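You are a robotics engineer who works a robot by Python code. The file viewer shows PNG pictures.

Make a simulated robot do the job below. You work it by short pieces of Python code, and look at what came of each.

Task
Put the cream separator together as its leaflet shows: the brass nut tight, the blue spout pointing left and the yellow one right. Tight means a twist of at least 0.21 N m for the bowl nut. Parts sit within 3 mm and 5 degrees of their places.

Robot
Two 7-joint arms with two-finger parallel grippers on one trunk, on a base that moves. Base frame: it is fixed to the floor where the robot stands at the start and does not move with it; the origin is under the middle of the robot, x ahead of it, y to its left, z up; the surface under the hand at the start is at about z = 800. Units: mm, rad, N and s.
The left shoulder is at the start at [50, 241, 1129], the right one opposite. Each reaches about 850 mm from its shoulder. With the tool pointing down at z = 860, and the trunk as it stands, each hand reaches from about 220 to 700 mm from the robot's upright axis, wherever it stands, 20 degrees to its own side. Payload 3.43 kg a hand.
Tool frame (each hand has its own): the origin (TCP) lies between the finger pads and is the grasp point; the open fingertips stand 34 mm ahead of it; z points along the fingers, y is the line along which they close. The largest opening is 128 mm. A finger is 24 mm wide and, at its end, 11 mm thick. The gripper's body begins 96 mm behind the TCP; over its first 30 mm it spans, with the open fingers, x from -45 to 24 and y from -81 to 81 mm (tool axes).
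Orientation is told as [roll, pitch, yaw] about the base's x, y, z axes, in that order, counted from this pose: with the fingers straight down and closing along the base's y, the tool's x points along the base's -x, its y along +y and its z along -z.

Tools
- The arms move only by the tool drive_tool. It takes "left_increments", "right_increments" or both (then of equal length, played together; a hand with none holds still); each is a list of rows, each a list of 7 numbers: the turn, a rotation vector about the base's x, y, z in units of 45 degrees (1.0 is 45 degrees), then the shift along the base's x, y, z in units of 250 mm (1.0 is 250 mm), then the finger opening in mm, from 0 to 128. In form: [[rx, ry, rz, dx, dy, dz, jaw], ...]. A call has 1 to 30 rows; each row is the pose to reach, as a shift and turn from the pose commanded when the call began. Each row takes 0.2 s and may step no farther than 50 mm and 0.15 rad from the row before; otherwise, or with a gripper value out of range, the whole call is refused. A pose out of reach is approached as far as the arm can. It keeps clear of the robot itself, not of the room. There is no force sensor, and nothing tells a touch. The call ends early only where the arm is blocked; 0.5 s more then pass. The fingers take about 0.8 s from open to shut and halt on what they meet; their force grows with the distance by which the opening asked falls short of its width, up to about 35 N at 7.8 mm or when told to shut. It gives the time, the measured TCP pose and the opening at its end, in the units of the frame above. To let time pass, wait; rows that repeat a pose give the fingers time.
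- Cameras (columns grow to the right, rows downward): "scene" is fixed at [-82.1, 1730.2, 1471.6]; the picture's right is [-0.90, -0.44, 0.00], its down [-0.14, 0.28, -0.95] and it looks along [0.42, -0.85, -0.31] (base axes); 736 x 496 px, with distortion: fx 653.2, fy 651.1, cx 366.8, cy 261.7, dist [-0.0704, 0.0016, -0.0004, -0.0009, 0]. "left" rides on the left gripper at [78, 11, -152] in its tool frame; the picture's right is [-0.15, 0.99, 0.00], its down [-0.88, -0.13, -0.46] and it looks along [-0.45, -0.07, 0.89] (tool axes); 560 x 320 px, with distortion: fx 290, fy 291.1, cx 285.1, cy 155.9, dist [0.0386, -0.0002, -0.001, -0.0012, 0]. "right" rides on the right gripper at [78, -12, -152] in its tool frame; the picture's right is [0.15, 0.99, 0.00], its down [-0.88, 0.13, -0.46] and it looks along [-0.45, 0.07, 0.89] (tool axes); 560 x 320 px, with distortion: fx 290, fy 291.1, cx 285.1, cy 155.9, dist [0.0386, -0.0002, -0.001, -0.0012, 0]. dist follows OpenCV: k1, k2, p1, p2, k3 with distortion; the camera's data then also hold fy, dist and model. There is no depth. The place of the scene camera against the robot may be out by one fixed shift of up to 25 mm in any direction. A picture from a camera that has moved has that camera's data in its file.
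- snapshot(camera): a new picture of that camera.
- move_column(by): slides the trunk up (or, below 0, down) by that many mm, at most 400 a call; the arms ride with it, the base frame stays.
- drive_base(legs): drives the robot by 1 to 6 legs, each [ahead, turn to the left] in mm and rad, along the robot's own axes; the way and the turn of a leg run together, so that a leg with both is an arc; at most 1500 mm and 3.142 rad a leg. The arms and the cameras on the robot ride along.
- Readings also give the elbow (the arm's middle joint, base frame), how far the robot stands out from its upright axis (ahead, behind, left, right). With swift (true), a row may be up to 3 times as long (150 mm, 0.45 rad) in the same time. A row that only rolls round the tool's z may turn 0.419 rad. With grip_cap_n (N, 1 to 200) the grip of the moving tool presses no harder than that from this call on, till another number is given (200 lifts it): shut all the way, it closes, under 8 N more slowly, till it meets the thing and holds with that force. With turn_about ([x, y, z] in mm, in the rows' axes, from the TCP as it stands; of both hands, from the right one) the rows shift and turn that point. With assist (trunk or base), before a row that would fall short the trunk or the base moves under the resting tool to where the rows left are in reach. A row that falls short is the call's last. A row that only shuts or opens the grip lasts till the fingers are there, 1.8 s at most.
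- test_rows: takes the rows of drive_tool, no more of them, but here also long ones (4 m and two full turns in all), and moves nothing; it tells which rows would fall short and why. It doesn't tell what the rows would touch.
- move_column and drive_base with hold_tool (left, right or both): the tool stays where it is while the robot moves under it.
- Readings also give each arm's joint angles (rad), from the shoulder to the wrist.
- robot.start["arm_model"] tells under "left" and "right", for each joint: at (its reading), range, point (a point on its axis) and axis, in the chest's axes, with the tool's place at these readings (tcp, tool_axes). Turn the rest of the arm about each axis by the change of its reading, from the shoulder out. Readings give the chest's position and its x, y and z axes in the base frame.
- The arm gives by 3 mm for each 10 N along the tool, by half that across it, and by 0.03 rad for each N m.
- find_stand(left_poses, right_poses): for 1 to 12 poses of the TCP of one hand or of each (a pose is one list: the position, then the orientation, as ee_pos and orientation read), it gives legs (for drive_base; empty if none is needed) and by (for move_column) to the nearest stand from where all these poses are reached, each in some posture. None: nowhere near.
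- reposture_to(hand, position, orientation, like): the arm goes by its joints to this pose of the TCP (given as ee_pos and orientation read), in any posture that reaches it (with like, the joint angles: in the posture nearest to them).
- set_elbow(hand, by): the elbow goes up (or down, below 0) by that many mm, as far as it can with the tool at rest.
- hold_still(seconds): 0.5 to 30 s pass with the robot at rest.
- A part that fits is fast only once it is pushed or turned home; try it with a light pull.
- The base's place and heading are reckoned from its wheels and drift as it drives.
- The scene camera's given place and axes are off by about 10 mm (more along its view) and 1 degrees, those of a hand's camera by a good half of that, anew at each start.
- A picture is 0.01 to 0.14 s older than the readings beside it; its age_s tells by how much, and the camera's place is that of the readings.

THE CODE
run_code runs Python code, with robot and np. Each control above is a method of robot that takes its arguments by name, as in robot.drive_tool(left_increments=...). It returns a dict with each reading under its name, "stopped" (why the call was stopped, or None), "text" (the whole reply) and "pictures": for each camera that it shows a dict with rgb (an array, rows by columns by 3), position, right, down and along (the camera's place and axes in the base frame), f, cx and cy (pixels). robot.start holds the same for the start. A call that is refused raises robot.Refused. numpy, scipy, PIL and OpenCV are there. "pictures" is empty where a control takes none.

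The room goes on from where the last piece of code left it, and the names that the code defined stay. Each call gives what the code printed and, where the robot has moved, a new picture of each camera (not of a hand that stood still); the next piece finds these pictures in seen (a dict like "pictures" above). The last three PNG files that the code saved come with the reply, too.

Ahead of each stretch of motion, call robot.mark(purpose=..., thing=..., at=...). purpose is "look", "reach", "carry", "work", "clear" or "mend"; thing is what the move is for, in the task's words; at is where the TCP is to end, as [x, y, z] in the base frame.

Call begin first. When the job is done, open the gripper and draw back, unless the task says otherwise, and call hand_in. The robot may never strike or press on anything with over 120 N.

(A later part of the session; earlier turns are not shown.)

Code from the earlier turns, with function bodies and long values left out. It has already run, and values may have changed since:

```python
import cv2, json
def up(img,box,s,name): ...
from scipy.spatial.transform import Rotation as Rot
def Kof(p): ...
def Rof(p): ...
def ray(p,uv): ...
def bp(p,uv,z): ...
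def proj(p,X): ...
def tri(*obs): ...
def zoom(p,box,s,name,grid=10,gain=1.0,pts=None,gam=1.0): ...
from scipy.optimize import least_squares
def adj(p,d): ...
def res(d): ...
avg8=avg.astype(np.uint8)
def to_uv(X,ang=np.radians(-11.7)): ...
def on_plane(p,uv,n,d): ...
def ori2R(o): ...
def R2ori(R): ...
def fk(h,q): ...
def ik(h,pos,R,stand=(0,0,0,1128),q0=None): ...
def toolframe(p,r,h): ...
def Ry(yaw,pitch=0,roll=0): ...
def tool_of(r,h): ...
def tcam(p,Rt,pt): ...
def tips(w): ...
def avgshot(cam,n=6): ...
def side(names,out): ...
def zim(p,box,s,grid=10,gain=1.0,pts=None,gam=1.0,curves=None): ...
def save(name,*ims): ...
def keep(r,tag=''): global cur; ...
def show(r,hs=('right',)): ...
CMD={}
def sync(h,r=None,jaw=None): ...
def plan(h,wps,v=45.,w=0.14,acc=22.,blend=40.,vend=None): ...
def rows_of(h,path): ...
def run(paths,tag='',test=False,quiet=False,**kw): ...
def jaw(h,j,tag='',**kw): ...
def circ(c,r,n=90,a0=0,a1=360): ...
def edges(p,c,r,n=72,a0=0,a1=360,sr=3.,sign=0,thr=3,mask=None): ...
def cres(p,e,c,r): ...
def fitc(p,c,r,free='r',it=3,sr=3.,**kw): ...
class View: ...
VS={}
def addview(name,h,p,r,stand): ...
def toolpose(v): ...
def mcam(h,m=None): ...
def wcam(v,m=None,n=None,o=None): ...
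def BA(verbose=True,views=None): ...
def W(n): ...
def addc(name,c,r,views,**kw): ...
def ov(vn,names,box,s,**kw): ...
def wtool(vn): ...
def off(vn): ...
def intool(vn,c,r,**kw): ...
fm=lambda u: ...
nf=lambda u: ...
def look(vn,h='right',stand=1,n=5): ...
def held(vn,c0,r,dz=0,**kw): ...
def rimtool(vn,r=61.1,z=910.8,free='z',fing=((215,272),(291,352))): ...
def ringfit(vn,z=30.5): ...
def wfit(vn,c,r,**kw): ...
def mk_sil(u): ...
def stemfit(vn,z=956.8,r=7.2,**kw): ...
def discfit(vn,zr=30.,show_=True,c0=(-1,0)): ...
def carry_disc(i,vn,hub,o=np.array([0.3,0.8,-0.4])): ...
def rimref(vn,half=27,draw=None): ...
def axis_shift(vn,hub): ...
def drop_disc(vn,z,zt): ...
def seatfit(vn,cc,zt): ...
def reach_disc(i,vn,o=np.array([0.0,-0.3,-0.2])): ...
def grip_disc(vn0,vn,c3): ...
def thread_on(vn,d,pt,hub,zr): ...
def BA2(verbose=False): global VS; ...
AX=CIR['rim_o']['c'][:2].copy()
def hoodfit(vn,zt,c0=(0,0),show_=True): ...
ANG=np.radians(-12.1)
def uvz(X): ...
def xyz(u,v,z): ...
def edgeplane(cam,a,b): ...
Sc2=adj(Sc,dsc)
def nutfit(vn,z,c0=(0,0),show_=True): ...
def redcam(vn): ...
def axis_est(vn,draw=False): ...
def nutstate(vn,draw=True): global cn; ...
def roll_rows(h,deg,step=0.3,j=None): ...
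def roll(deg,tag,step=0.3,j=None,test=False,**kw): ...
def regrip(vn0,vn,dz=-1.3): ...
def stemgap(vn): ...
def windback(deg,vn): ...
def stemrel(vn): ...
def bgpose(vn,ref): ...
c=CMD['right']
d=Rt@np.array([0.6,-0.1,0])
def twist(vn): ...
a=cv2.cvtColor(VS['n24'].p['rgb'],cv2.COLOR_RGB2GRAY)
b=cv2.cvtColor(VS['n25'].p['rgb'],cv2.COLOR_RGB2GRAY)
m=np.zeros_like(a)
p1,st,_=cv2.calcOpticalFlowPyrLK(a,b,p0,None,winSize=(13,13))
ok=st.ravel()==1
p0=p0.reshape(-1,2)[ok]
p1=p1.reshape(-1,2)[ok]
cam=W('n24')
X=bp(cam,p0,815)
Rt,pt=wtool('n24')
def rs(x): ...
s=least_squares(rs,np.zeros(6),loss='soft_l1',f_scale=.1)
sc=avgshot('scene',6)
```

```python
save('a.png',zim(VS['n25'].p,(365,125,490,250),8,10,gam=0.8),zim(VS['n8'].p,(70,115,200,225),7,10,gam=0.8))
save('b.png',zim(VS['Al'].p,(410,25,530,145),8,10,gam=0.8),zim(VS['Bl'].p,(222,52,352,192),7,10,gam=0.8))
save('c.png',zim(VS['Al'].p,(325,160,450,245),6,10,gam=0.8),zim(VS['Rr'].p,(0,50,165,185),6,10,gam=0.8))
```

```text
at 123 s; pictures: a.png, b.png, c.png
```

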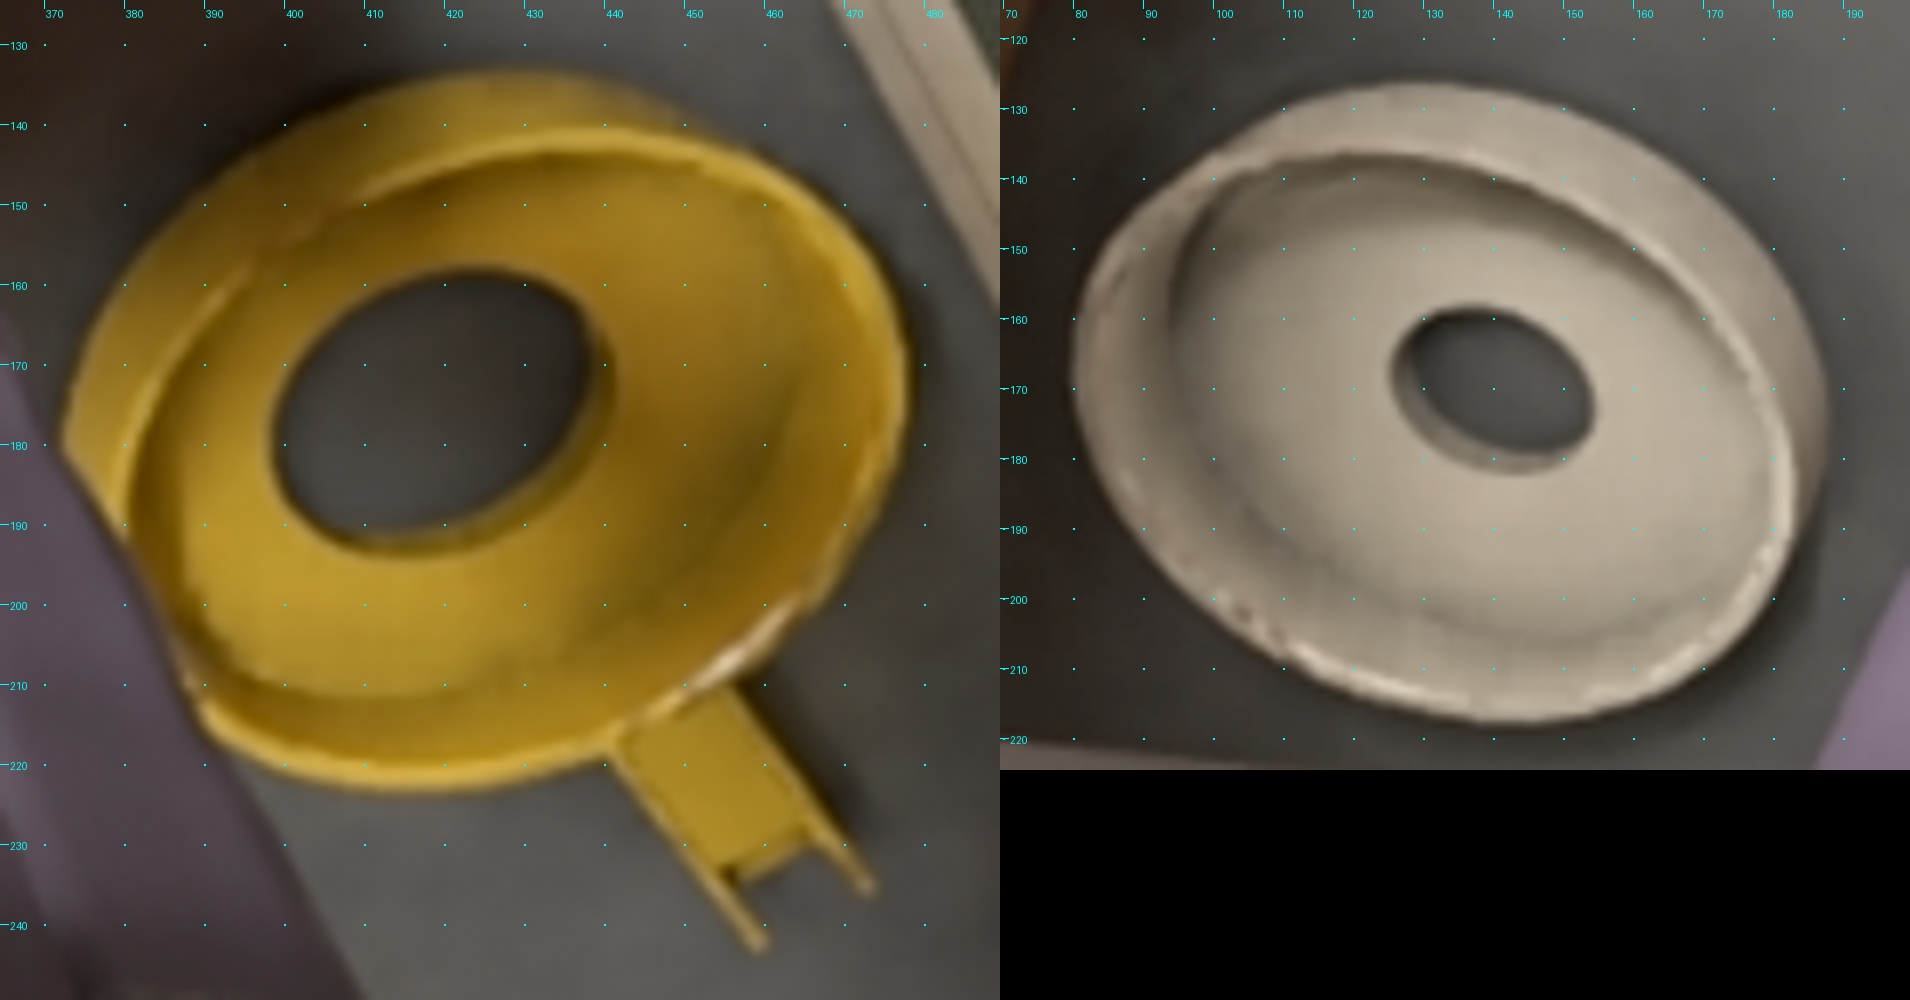

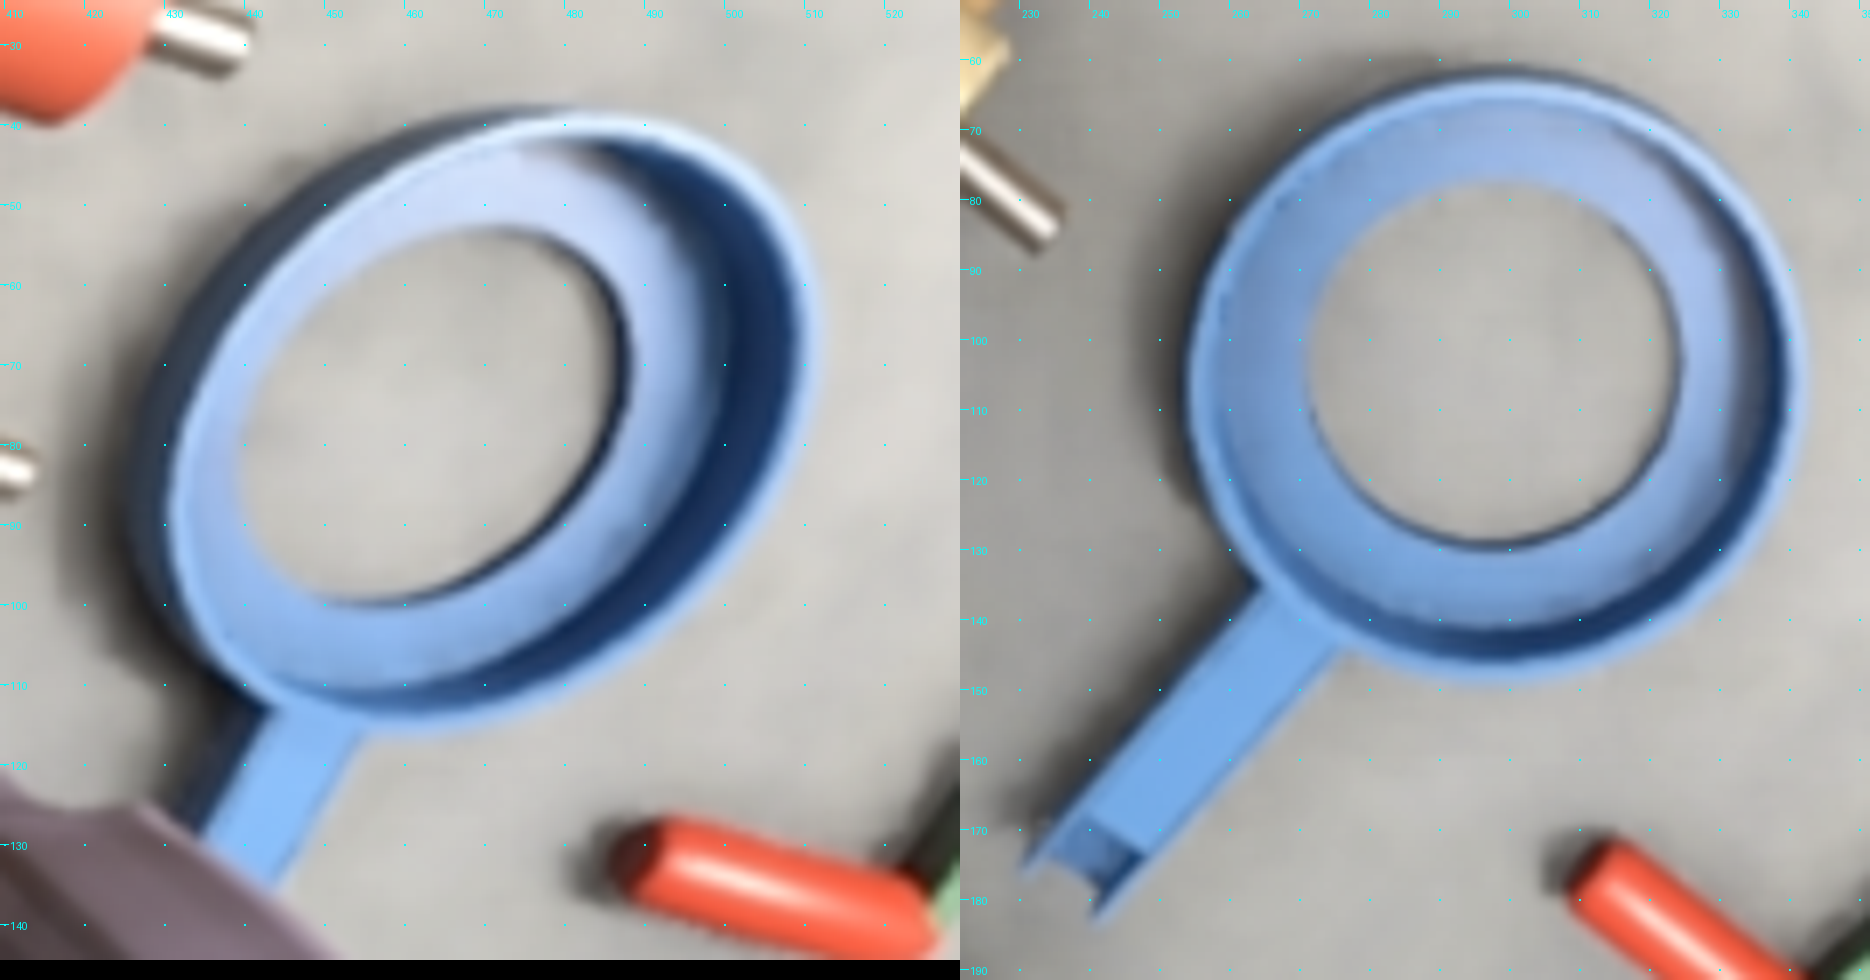

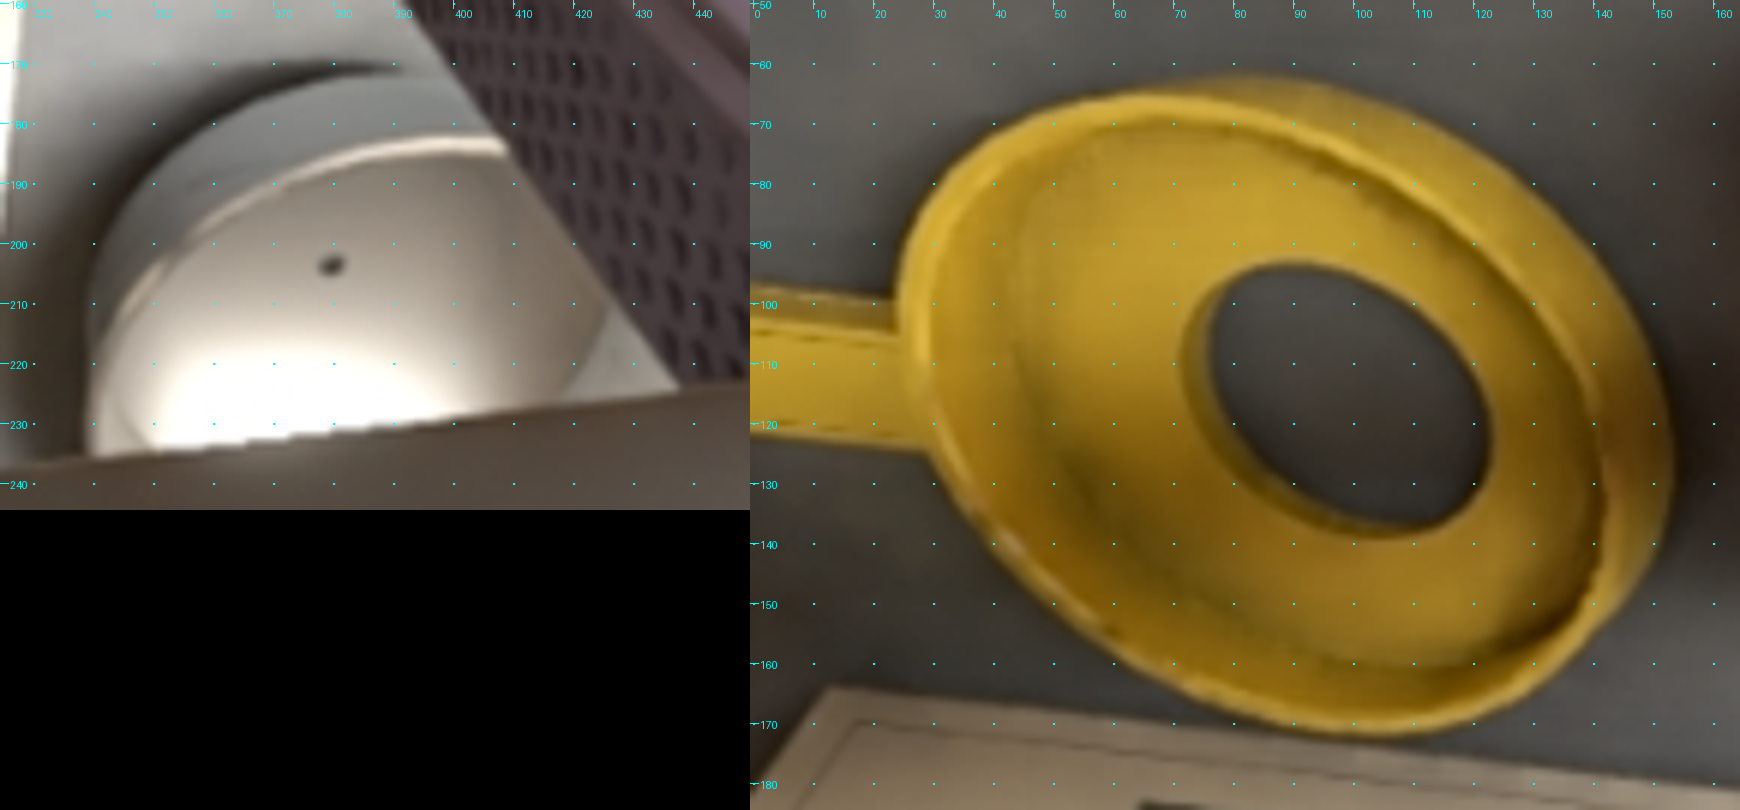

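```python
def colcam(vn,kind):
    cam=dict(W(vn));img=VS[vn].p['rgb'].astype(float);s=img.sum(2)+15
    if kind=='blue':f=(img[...,2]-img[...,0])/s*500
    elif kind=='yellow':f=(img[...,0]-img[...,2])/s*400
    elif kind=='red':f=(img[...,0]-img[...,1])/s*400
    else:f=img.mean(2)
    cam['rgb']=np.repeat(f[...,None],3,2);return cam
def azi(vn,c):
    p=W(vn)['position'];return np.degrees(np.arctan2(c[1]-p[1],c[0]-p[0]))
def multifit(views,c,r,kind,part='far',sign=-1,half=75,sr=3,it=3,masks={},thr=3,fixr=False,fixz=False):
    c=np.array(c,float)
    for k in range(it):
        obs=[]
        for vn in views:
            a=azi(vn,c)+(0 if part=='far' else 180);cam=colcam(vn,kind)
            e=edges(cam,c,r,n=60,a0=a-half,a1=a+half,sr=sr if k==0 else 2,sign=sign,thr=thr,mask=masks.get(vn))
            if len(e)>5:obs.append((cam,e))
        z0=c[2];r0=r
        s=least_squares(lambda x:np.concatenate([cres(cam,e,x[:3],x[3]) for cam,e in obs]+[[(x[3]-r0)*(50 if fixr else 0),(x[2]-z0)*(50 if fixz else 0)]]),np.r_[c,r],loss='soft_l1',f_scale=.3);c=s.x[:3];r=s.x[3]
    print(kind,part,c,round(r,2),'res',round(np.median(np.abs(s.fun)),2),[len(e) for _,e in obs]);return c,r
cb,_=tri((W('Bl'),(297.7,105.7)),(W('Al'),(471.5,77)));print(cb,_)
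cb,rb=multifit(['Bl','Al'],cb,60,'blue',half=110,sr=4)
cy,_=tri((W('n25'),(428.5,182)),(W('Rr'),(82.5,118)));print(cy,_)
cy,ry=multifit(['n25','Rr','Wr','Er','0r','n19','Kr'],cy,60,'yellow',half=85,sr=4)
hy,ryh=multifit(['n25','Rr','Wr','Er','0r','n19','Kr'],np.r_[cy[:2],810],26,'yellow',part='near',sign=1,half=80,sr=4)
hb,rbh=multifit(['Bl','Al'],np.r_[cb[:2],810],38,'blue',part='near',sign=1,half=80,sr=4)
hb2,rbh2=multifit(['Bl','Al'],np.r_[cb[:2],804],38,'blue',part='far',sign=1,half=80,sr=4)
hy2,ryh2=multifit(['n25','Rr','Wr','Er','0r','n19','Kr'],np.r_[cy[:2],804],26,'yellow',part='far',sign=1,half=80,sr=4)
by,ryb=multifit(['n25','Rr','Wr','Er','0r','n19','Kr'],np.r_[cy[:2],807],60,'yellow',part='near',half=70,sr=4)
cw,_=tri((W('n8'),(131.5,177)),(W('0r'),(124.5,14)));print(cw,_)
cw,rw=multifit(['n8','0r','n22','n25'],cw,60,'grey',half=85,sr=4,masks={'n22':lambda u:u[0]<160,'n25':lambda u:False})
bw,rwb=multifit(['n8','0r','n22','n25','Rr','Tr'],np.r_[cw[:2],806],60,'grey',part='near',half=60,sr=3,masks={'n22':lambda u:u[0]<185,'n25':lambda u:u[0]<325})
```

```text
[605.6  574.7  835.98] [array([ 0. , -0.1]), array([-0. ,  0.1])]
blue far [610.23 574.87 829.24] 59.06 res 0.44 [54, 48]
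[ 533.92 -517.1   798.03] [array([0.9, 0.6]), array([ 1.2, -0.5])]
yellow far [ 534.01 -504.38  807.61] 64.7 res 0.44 [51, 47, 49, 19, 37, 44, 18]
yellow near [ 532.14 -495.2   806.15] 26.27 res 0.27 [60, 60, 60, 60, 60, 60, 60]
blue near [611.2  578.43 810.09] 38.05 res 0.15 [60, 60]
blue far [611.52 579.39 804.88] 37.78 res 0.01 [60, 60]
yellow far [ 533.   -504.6   802.79] 23.63 res 0.64 [50, 47, 43, 32, 18, 54, 44]
yellow near [ 532.23 -504.4   820.45] 63.64 res 0.59 [52, 46, 47, 40, 42, 58, 37]
[ 370.72 -453.02  822.24] [array([0.5, 1.9]), array([ 1.4, -0.6])]
grey far [ 373.72 -449.86  824.39] 62.67 res 0.52 [60, 37, 32]
grey near [ 372.91 -451.11  801.36] 60.89 res 0.22 [60, 38, 34, 40, 15, 13]
at 123 s; pictures: none, as the robot has not moved
```

```python
cb,rb=multifit(['Bl','Al'],(611.3,579,829),61,'blue',half=110,sr=3)
bb,rbb=multifit(['Bl','Al'],(611.3,579,806),61,'blue',part='near',half=60,sr=2.5,fixr=True)
YV=['n25','Rr','Wr','Er','0r','n19','Kr']
cy,ry=multifit(YV,(532,-495,829),61,'yellow',half=90,sr=3)
by,ryb=multifit(YV,(532,-495,806),61,'yellow',part='near',half=70,sr=3)
hy2,ryh2=multifit(YV,(532,-495,801),26,'yellow',part='far',sign=1,half=80,sr=3)
cw,rw=multifit(['n8','0r','n22'],(372.5,-451,823),61,'grey',half=85,sr=3,masks={'n22':lambda u:u[0]<160})
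def ovl(vn,circs,box,s,**kw): return zim(VS[vn].p,box,s,10,pts=np.vstack([proj(W(vn),circ(c,r,60)) for c,r in circs]),**kw)
save('a.png',ovl('n25',[(cy,ry),(by,ryb),(hy2,ryh2)],(365,125,490,250),7,gam=0.8),ovl('n8',[(cw,rw),(bw,rwb)],(70,115,200,225),7,gam=0.8))
save('b.png',ovl('Al',[(cb,rb),(bb,rbb),(hb,rbh)],(410,25,530,145),7,gam=0.8),ovl('Bl',[(cb,rb),(bb,rbb),(hb,rbh)],(222,52,352,192),7,gam=0.8))
```

```text
blue far [612.67 576.06 826.09] 59.88 res 0.36 [50, 51]
blue near [612.67 579.55 809.71] 61.0 res 0.17 [59, 57]
yellow far [ 533.08 -496.77  824.44] 62.85 res 0.31 [54, 56, 54, 22, 49, 33, 20]
yellow near [ 532.28 -493.69  802.68] 60.62 res 0.33 [56, 60, 60, 60, 60, 58, 45]
yellow far [ 531.58 -493.46  800.08] 27.3 res 0.28 [45, 60, 59, 60, 60, 32, 59]
grey far [ 373.75 -449.8   824.46] 62.66 res 0.51 [60, 37, 32]
at 123 s; pictures: a.png, b.png
```

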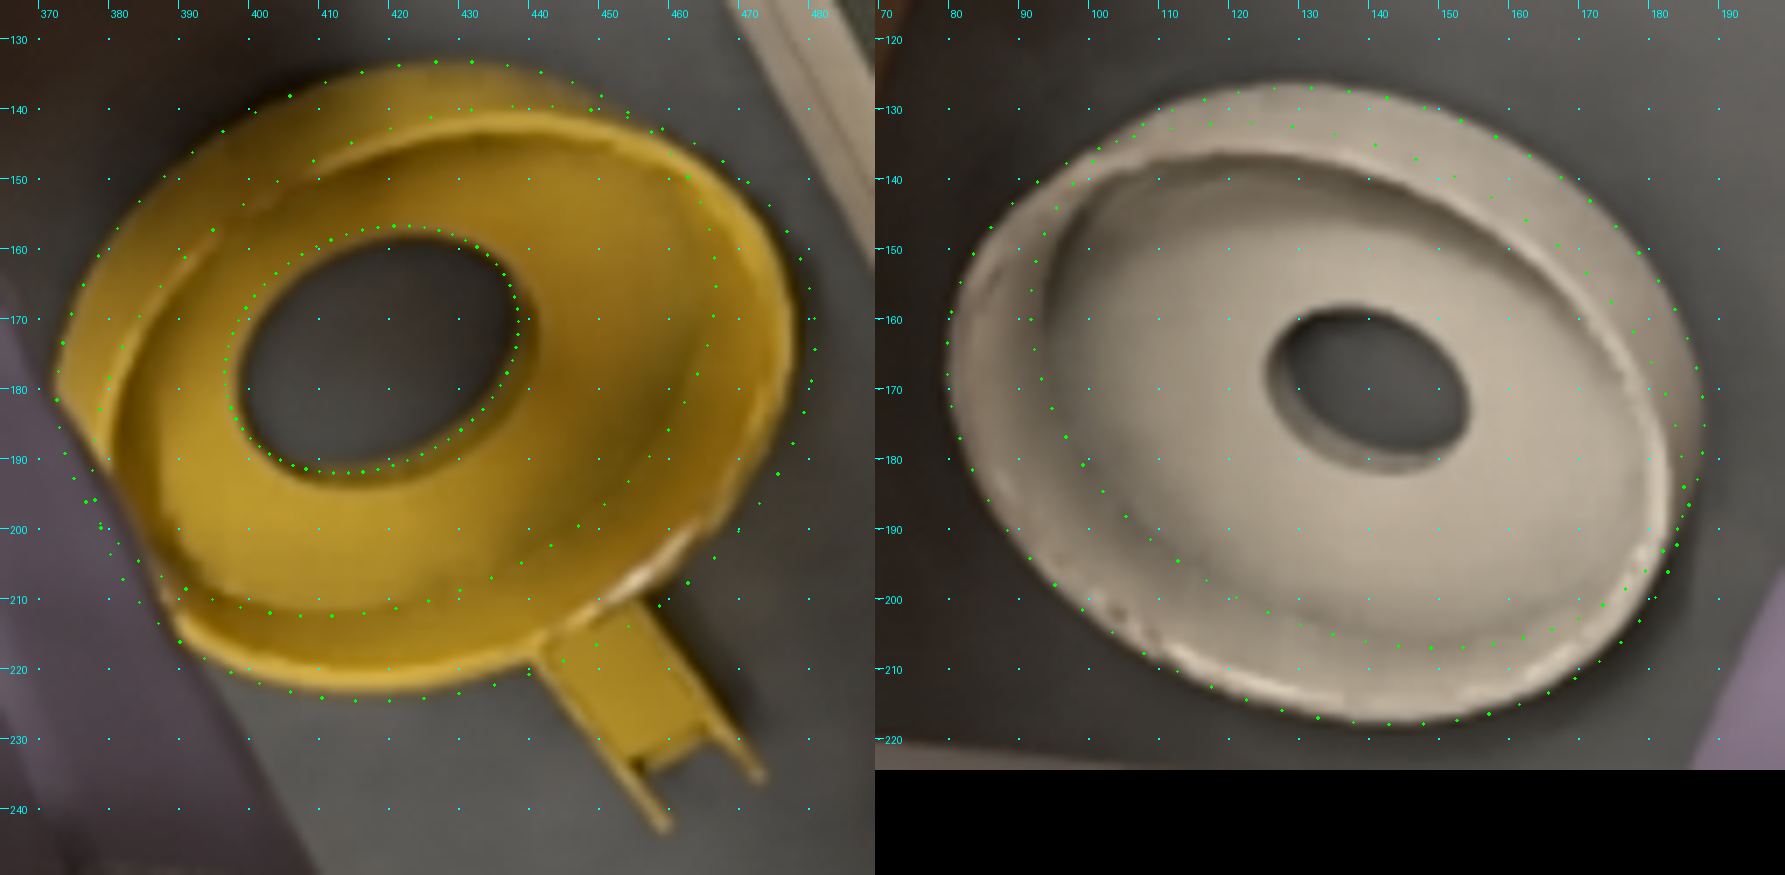

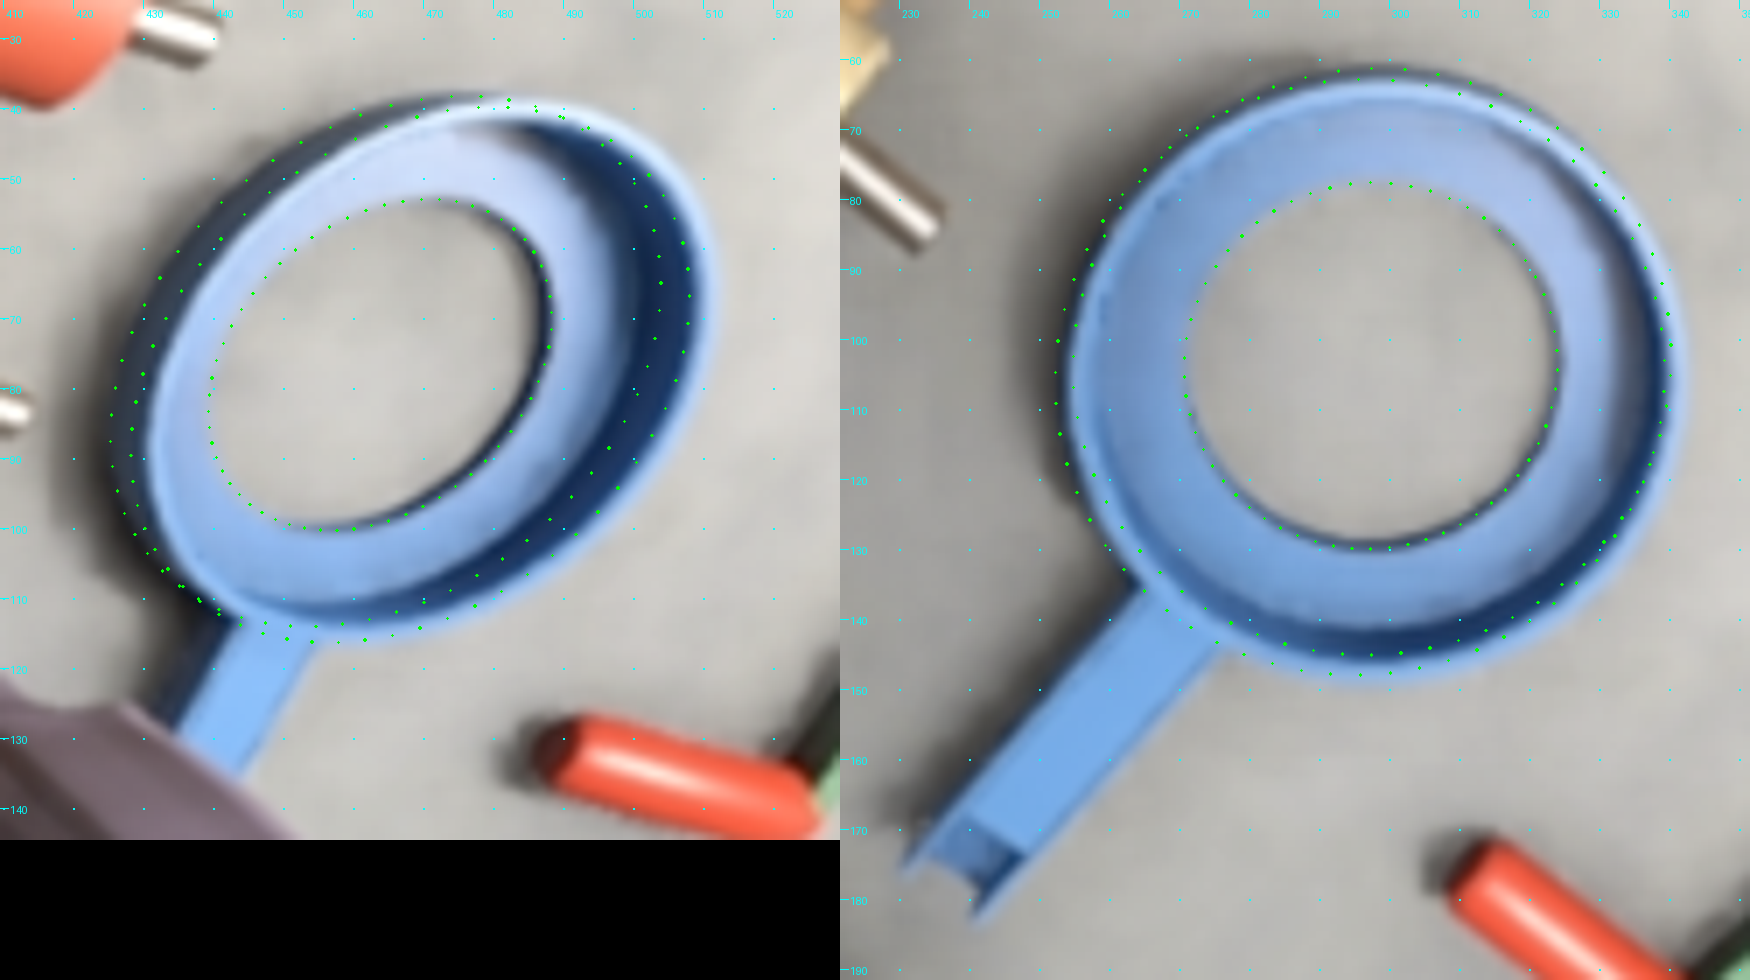

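```python
def lum(views,c,r,**kw):
    global colcam
    old=colcam;colcam=lambda vn,k:W(vn)
    try: return multifit(views,c,r,'lum',**kw)
    finally: colcam=old
cb,rb=lum(['Bl','Al'],(611.4,579,831),60,half=100,sr=2,sign=0)
cy,ry=lum(YV,(532,-494,828),60.5,half=90,sr=2,sign=-1)
cw,rw=lum(['n8','0r','n22'],(372.9,-451,825),60.5,half=90,sr=2,sign=-1,masks={'n22':lambda u:u[0]<160})
th=tri((W('Al'),(379.5,203.6)),(W('Bl'),(180.7,213)));print('tank hole',th)
T=th[0]
Sc2['rgb']=avg8
for z in(885,895,905):
    print(z,[np.round(np.linalg.norm(bp(c,u,z)[:2]-T[:2]),1) for c,u in((W('Al'),(400,182.3)),(W('Al'),(360,194)),(W('Bl'),(181,193)),(W('Bl'),(212,208)),(W('Bl'),(230,240)),(Sc2,(278.8,285)),(Sc2,(250,276)),(Sc2,(238,304)))])
X=bp(W('Bl'),[(230.5,176),(241,182.5)],826);d=X.mean(0)-cb;print('blue spout',X,np.degrees(np.arctan2(d[1],d[0])),np.linalg.norm(d[:2]))
X=bp(W('n25'),[(473,235.5),(459.5,242.5)],824);d=X.mean(0)-cy;print('yellow spout',X,np.degrees(np.arctan2(d[1],d[0])),np.linalg.norm(d[:2]))
nb=np.r_[np.cos(ANG),np.sin(ANG),0]
print('wall corner',uvz(on_plane(Sc2,[(465,60),(465,150)],nb,955)),'bench end',uvz(bp(Sc2,[(575,236.5),(503,224)],803)))
print('shelf',uvz(bp(Sc2,[(622,468)],0)))
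show(cur,('left','right'))
```

```text
lum far [608.34 575.57 832.41] 58.28 res 0.32 [58, 25]
lum far [ 532.46 -494.85  826.05] 60.78 res 0.44 [49, 59, 57, 23, 47, 43, 21]
lum far [ 374.06 -448.63  826.52] 61.75 res 0.44 [60, 37, 32]
tank hole (array([873.36, 498.63, 808.23]), [array([0., 0.]), array([ 0., -0.])])
885 [np.float64(99.0), np.float64(100.6), np.float64(99.8), np.float64(102.7), np.float64(98.5), np.float64(93.2), np.float64(87.1), np.float64(109.8)]
895 [np.float64(105.4), np.float64(107.7), np.float64(107.6), np.float64(109.9), np.float64(102.2), np.float64(95.9), np.float64(60.0), np.float64(135.0)]
905 [np.float64(112.0), np.float64(114.8), np.float64(115.4), np.float64(117.2), np.float64(106.6), np.float64(105.7), np.float64(35.3), np.float64(160.1)]
blue spout [[754.57 541.38 826.  ]
 [757.4  560.51 826.  ]] -9.470135324351237 149.68540967688395
yellow spout [[ 520.15 -609.85  824.  ]
 [ 500.75 -606.36  824.  ]] -101.00003610903309 115.37353918431282
wall corner [[ 955.   -748.93 1407.17]
 [ 955.   -775.64 1034.35]] bench end [[ 360.82 -558.32  803.  ]
 [ 648.9  -556.35  803.  ]]
shelf [  55.23 -452.51    0.  ]
t 123.0 stopped None base [161.9, 20.0, 0.234] chest [162.6, 20.0, 1111.7]
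left [583.9, 541.0, 1058.7] [0.002, 0.001, 0.669] 128.2 q [2.068, 0.845, -1.819, 1.098, -1.339, 1.836, -2.463] elb [297.1, 524.9, 1212.7]
right [512.0, -277.7, 983.2] [0.004, 0.003, -2.602] 46.8 q [0.878, 1.658, -0.461, 2.335, -1.237, 1.827, 0.442] elb [333.4, -506.8, 1137.6]
at 123 s; pictures: none, as the robot has not moved
```

```python
BLUE=np.array([611.2,578.6]);YEL=np.array([532.2,-494.5]);WHT=np.array([373.2,-450.5]);TANK=np.array([873.4,498.6])
ql=np.array(cur['left_joint angles'])
for th in(-20,-27,-34):
    st=(162,20,np.radians(th),1115);print(th)
    a=np.radians(200)
    for k,p,yw in(('blue_place',np.r_[AX,950],125),('blue_up',np.r_[AX,1020],125),('tank',np.r_[TANK+96*np.array([np.cos(a),np.sin(a)]),880],110),('tank_up',np.r_[AX+96*np.array([-.39,.92]),1100],23),('tank_pl',np.r_[AX+96*np.array([-.39,.92]),1058],23)):
        q,e=ik('left',p,Ry(yw),st,q0=np.r_[ql[:6],0]);print('  L',k,q,round(e,1))
    for k,p,yw in(('yel',np.r_[YEL,845],-102),('wht',np.r_[WHT,845],-102),('hous',np.r_[AX,1000],-102),('housup',np.r_[AX,1040],-102)):
        q,e=ik('right',p,Ry(yw),st,q0=np.array([1.7,0.8,-1.7,1.8,-1.4,1.5,-1.]));print('  R',k,q,round(e,1))
print('shelf top',uvz(on_plane(Sc2,[(700,232),(672,240)],np.r_[-np.sin(ANG),np.cos(ANG),0],-600)))
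```

```text
-20
  L blue_place [ 1.79 -0.32 -1.63  0.99 -1.33  1.58  0.7 ] 0.0
  L blue_up [ 1.95 -0.35 -1.6   0.88 -1.2   1.67  0.63] 0.0
  L tank [ 1.84  1.31 -1.95  1.07 -1.45  1.5  -1.13] 0.0
  L tank_up [ 2.13 -0.06 -1.5   1.32 -1.03  1.73 -0.94] 0.0
  L tank_pl [ 2.   -0.05 -1.46  1.42 -1.16  1.71 -0.87] 0.0
  R yel [ 1.63  0.93 -1.77  1.42 -1.51  1.43 -1.23] 0.0
  R wht [ 1.65  1.42 -1.78  2.11 -1.62  1.46 -1.02] 0.0
  R hous [ 1.93  0.69 -1.63  1.82 -1.26  1.66 -0.57] 0.0
  R housup [ 2.03  0.67 -1.64  1.76 -1.18  1.71 -0.6 ] 0.0
-27
  L blue_place [ 1.83 -0.14 -1.68  1.17 -1.28  1.54  0.81] 0.0
  L blue_up [ 1.96 -0.16 -1.64  1.08 -1.17  1.64  0.75] 0.0
  L tank [ 1.94  1.54 -1.95  1.16 -1.55  1.56 -1.13] 0.0
  L tank_up [ 2.13  0.08 -1.51  1.45 -1.03  1.72 -0.84] 0.0
  L tank_pl [ 1.99  0.09 -1.47  1.54 -1.15  1.71 -0.77] 0.0
  R yel [ 1.61  0.71 -1.76  1.26 -1.49  1.43 -1.29] 0.0
  R wht [ 1.65  1.2  -1.78  2.   -1.6   1.44 -1.03] 0.0
  R hous [ 1.91  0.51 -1.62  1.69 -1.26  1.65 -0.65] 0.0
  R housup [ 1.98  0.49 -1.6   1.63 -1.2   1.71 -0.67] 0.0
-34
  L blue_place [ 1.87  0.03 -1.74  1.34 -1.24  1.49  0.91] 0.0
  L blue_up [ 2.    0.01 -1.7   1.25 -1.13  1.59  0.85] 0.0
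  L tank [ 1.94  1.75 -1.83  1.22 -1.67  1.64 -1.15] 0.0
  L tank_up [ 2.14  0.22 -1.53  1.57 -1.01  1.72 -0.74] 0.0
  L tank_pl [ 2.    0.24 -1.48  1.66 -1.13  1.71 -0.67] 0.0
  R yel [ 1.59  0.48 -1.74  1.06 -1.47  1.44 -1.38] 0.0
  R wht [ 1.65  0.99 -1.78  1.89 -1.57  1.42 -1.07] 0.0
  R hous [ 1.89  0.34 -1.61  1.56 -1.27  1.64 -0.73] 0.0
  R housup [ 1.96  0.32 -1.58  1.5  -1.21  1.71 -0.76] 0.0
shelf top [[ -46.9  -600.    881.12]
 [  37.17 -600.    838.34]]
at 123 s; pictures: none, as the robot has not moved
```

```python
robot.mark(purpose='reach',thing='blue spout',at=[BLUE[0],BLUE[1],846])
pL=plan('left',[(np.r_[BLUE,925],Ry(38),128),(np.r_[BLUE,880],None,128,25)],blend=30)
p=CMD['right']['p'];pR=plan('right',[(p+[0,0,45],None,46)],v=15)
run({'left':pL,'right':pR},test=True)
r=run({'left':pL,'right':pR},'u1');p=look('u1','left');print(off('u1')[0],off('u1')[1]*1000)
cam=W('u1')
save('a.png',zim(p,(165,20,405,230),6,10,gam=0.8,pts=np.vstack([proj(cam,circ(np.r_[BLUE,z],r,60)) for z,r in((831,60),(810,38))])))
```

```text
8 rows: every row is in reach
t 126.1 stopped None base [161.8, 20.0, 0.234] chest [162.6, 19.6, 1113.4]
left [611.3, 578.0, 877.9] [0.004, 0.001, 0.669] 128.2 q [1.71, 0.857, -1.841, 1.016, -1.408, 1.484, -2.564] elb [312.5, 531.4, 1139.0]
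right [510.2, -275.8, 1027.5] [0.004, 0.003, -2.602] 46.8 q [0.421, 2.002, -0.037, 2.265, -1.012, 1.614, 0.297] elb [297.9, -483.7, 1239.2]
  meas-cmd left [ 0.1 -0.6 -2.1] [0.0025, 0.0033, 0.0058]
  meas-cmd right [-0.78 -0.11 -1.1 ] [0.0011, -0.0026, -0.0015]
[ 0.55 -0.04 -1.48] [1.48 1.71 4.36]
at 126 s; pictures: scene, right, left, a.png
```

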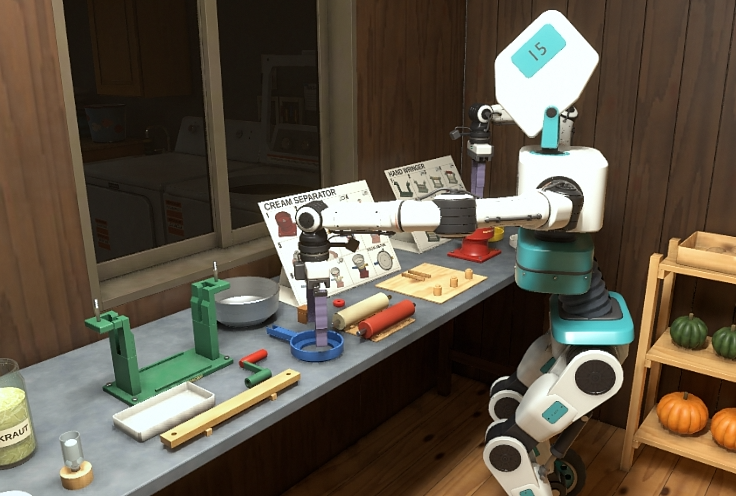

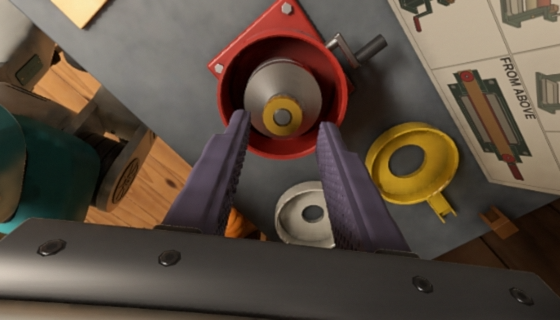

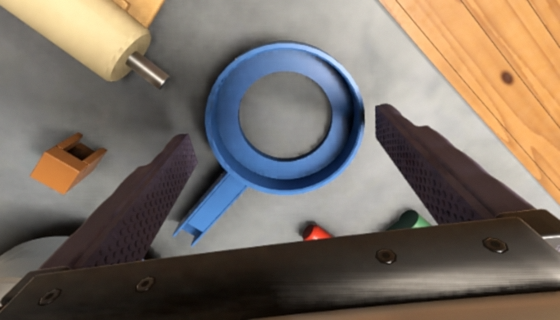

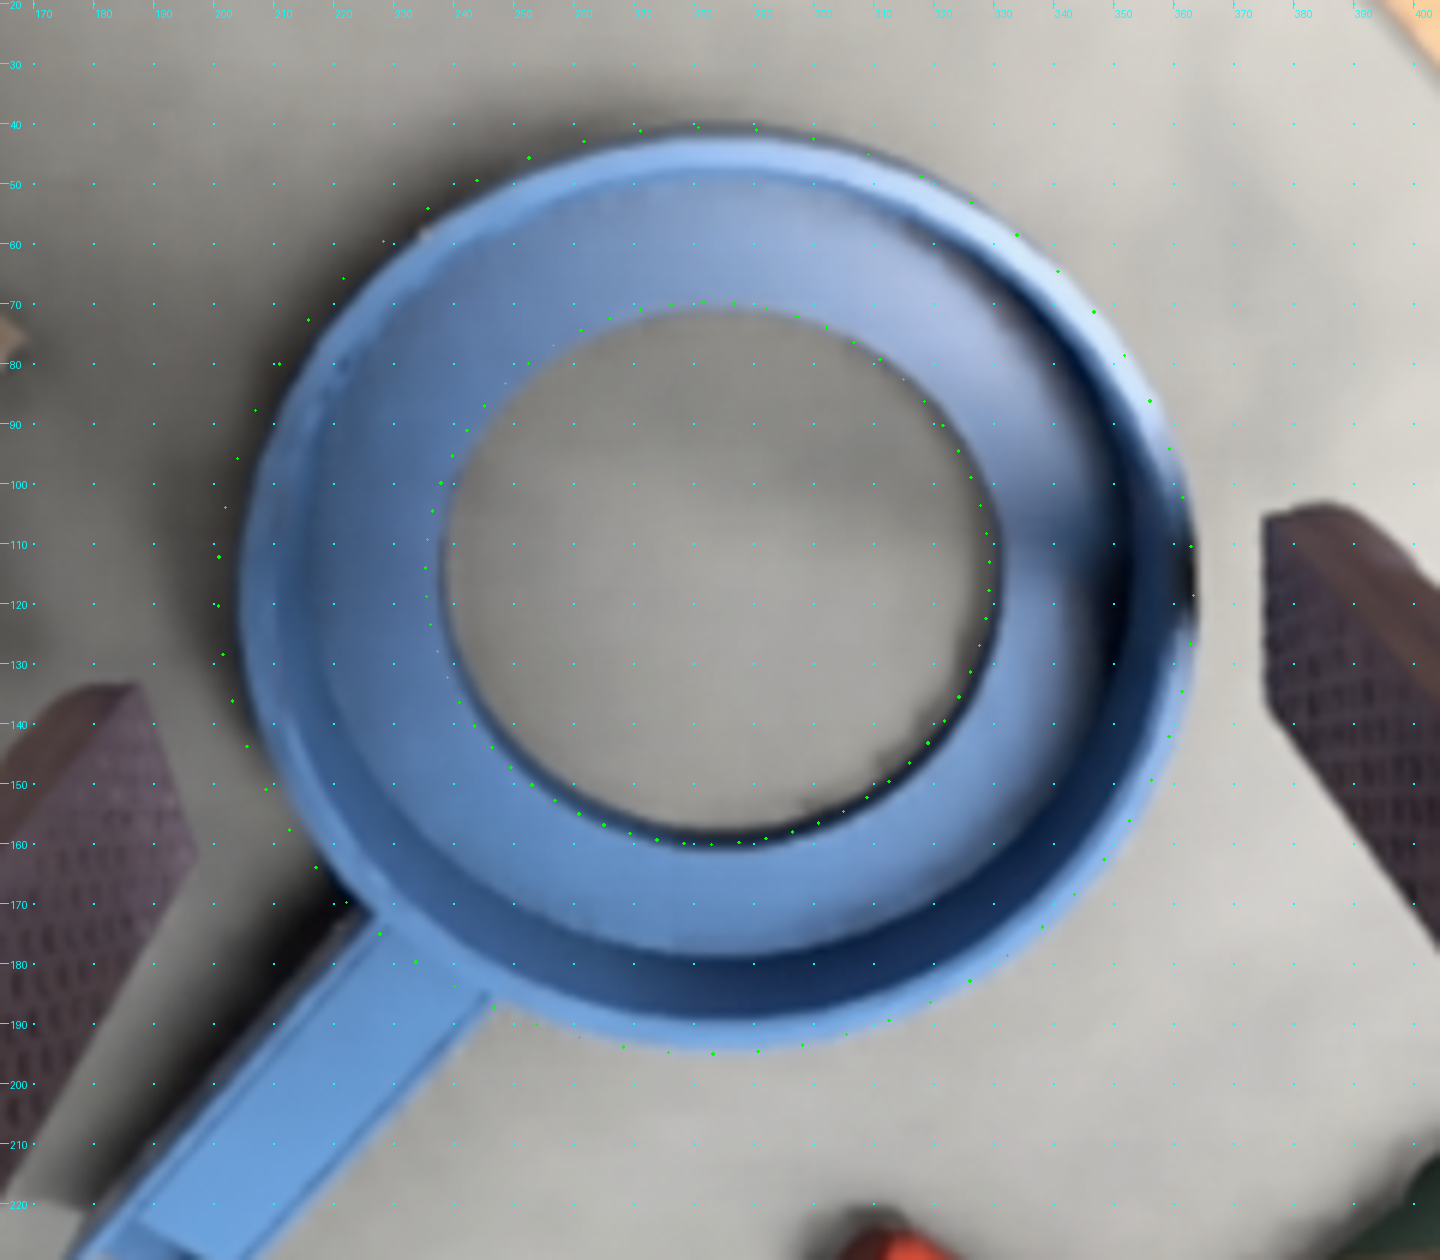

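```python
cam=W('u1')
mkb=lambda u: not(u[0]<252 and u[1]>163)
c0,r0,e0,m0=fitc(cam,np.r_[BLUE,831],59.5,free='r',n=120,sr=4,mask=lambda u:mkb(u) and u[1]>95);print(c0,r0,m0)
c1,r1,e1,m1=fitc(cam,np.r_[c0[:2],810],38,free='r',n=90,sr=3,sign=-1,mask=lambda u:u[1]<115);print(c1,r1,m1)
c2,r2,e2,m2=fitc(cam,np.r_[c0[:2],831],56,free='r',n=90,sr=3,sign=1,mask=lambda u:u[1]>140 or u[0]>325);print(c2,r2,m2)
cb,rb=lum(['u1','Bl','Al'],np.r_[c2[:2],831],r2,half=70,sr=2,sign=1)
hb,rbh=lum(['u1','Bl','Al'],np.r_[c1[:2],810],38,part='near',half=70,sr=2,sign=-1)
hb2,rbh2=lum(['u1','Bl','Al'],np.r_[c1[:2],804],38,part='far',half=60,sr=2,sign=-1)
Rt,pt=wtool('u1');print('in tool',Rt.T@(c0-pt),Rt.T@(c2-pt))
save('a.png',zim(VS['u1'].p,(165,20,405,255),5,10,gam=0.8,pts=np.vstack([e0,e1,e2])))
```

```text
[608.65 577.66 831.  ] 57.61347482992502 0.3266645611193851
[602.8  582.55 810.  ] 27.832950701574397 0.10981481203966927
[609.55 580.07 831.  ] 55.37446292514362 0.2297747477913201
lum far [610.96 580.38 827.89] 56.0 res 0.12 [60, 60, 60]
lum near [600.68 558.49 813.23] 16.57 res 0.03 [13, 6]
lum far [613.72 585.27 800.71] 33.6 res 0.31 [39, 48, 60]
in tool [ 2.97  1.1  47.52] [ 0.77  2.44 47.53]
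at 126 s; pictures: a.png
```

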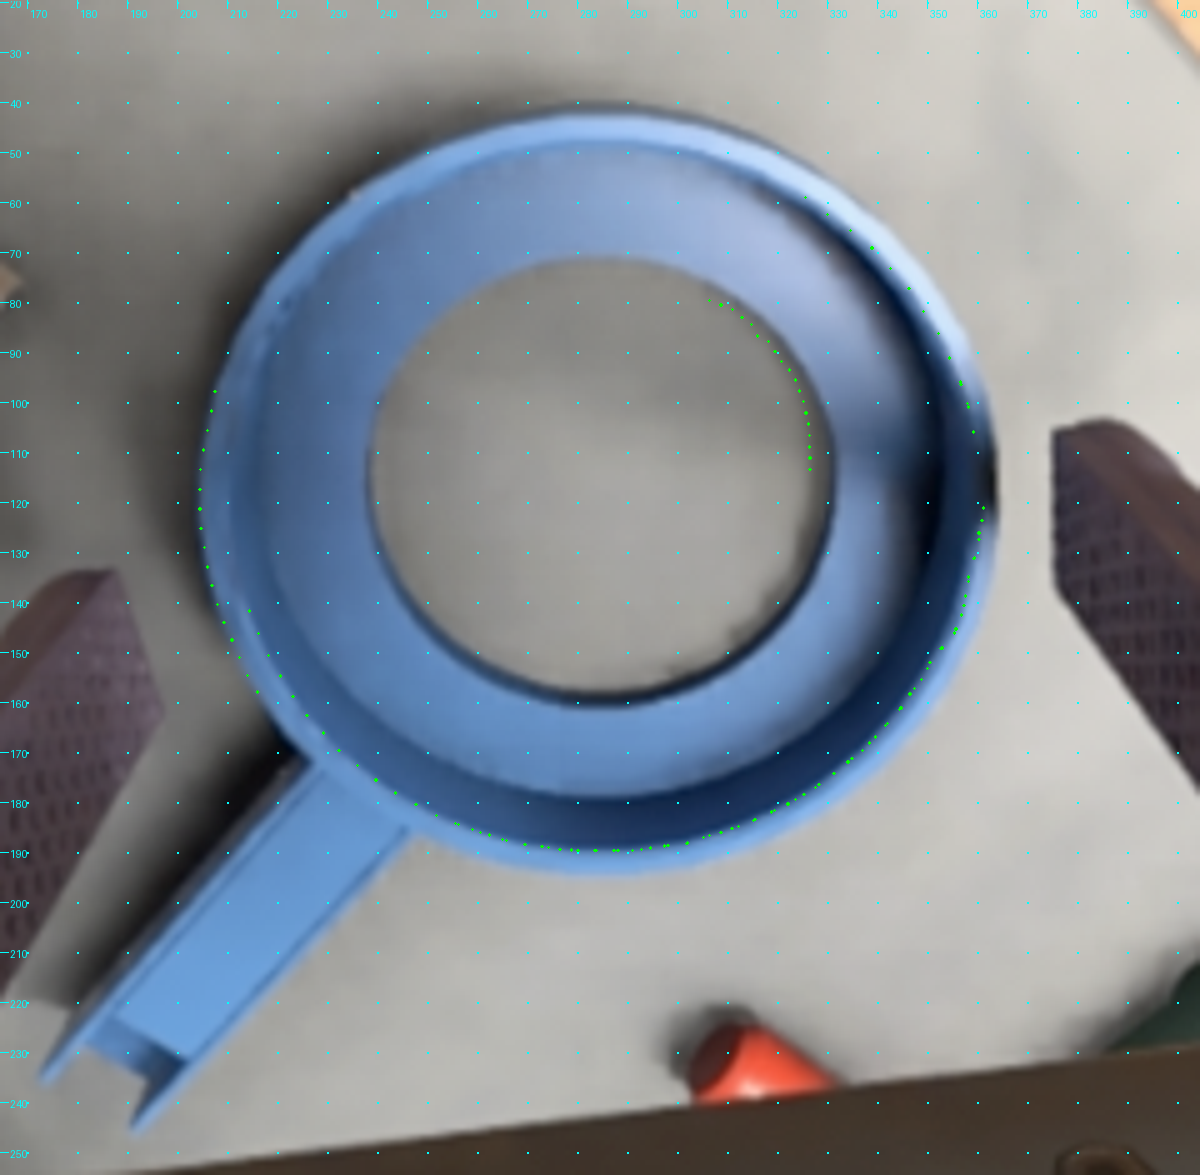

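```python
def mancirc(cam,uv,z):
    X=bp(cam,uv,z);A=np.c_[2*X[:,:2],np.ones(len(X))];s=np.linalg.lstsq(A,(X[:,:2]**2).sum(1),rcond=None)[0];r=np.sqrt(s[2]+s[:2]@s[:2]);return np.r_[s[:2],z],r,np.linalg.norm(X[:,:2]-s[:2],axis=1)-r
c,rr,e=mancirc(cam,[(204.3,120),(364,118),(285,42),(283,194.5),(212,151),(340,68),(340,172.7),(233,59.5)],828.5);print(c,rr,e,Rt.T@(c-pt))
d=(c+cb)/2-(pt+Rt@np.array([0,0,40]));d[2]=0;print(d)
p=CMD['left']['p']+d
path=plan('left',[(p+[0,0,-5],None,128),(p+[0,0,847-pt[2]],None,128,10)],v=10,blend=3)
r=run({'left':path},'u2');p=look('u2','left');Rt,pt=wtool('u2');print(pt,off('u2')[0],r['chest axes'])
cam=W('u2')
c2,r2,e2,m2=fitc(cam,cb,56,free='r',n=90,sr=3,sign=1,mask=lambda u:u[1]>165 and 222<u[0]<350);print(c2,r2,m2,Rt.T@(c2-pt))
save('a.png',zim(p,(165,30,405,250),5,10,gam=0.8,pts=proj(cam,circ(np.r_[cb[:2],828.5],60,60))))
```

```text
[611.78 580.25 828.5 ] 59.657160041268384 [-0.22  0.42  0.66  0.07 -0.26 -1.27  0.18  0.39] [-1.09  1.2  50.02]
[-0.31  1.69  0.  ]
t 127.2 stopped None base [161.8, 20.0, 0.234] chest [162.6, 19.6, 1113.4]
left [610.9, 578.6, 847.4] [0.004, 0.001, 0.669] 128.2 q [1.648, 0.852, -1.841, 1.004, -1.414, 1.422, -2.569] elb [319.1, 532.2, 1124.7]
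  meas-cmd left [ 0.01 -1.69 -1.08] [0.0025, 0.0033, 0.0058]
[611.16 578.53 848.01] [ 0.27 -1.77 -0.47] [[0.9736, 0.2281, 0.0], [-0.2281, 0.9736, 0.0], [0.0, 0.0, 1.0]]
[610.24 580.08 827.89] 56.18765550383831 0.018107225307151337 [-0.29  1.76 20.12]
at 127 s; pictures: scene, left, a.png
```

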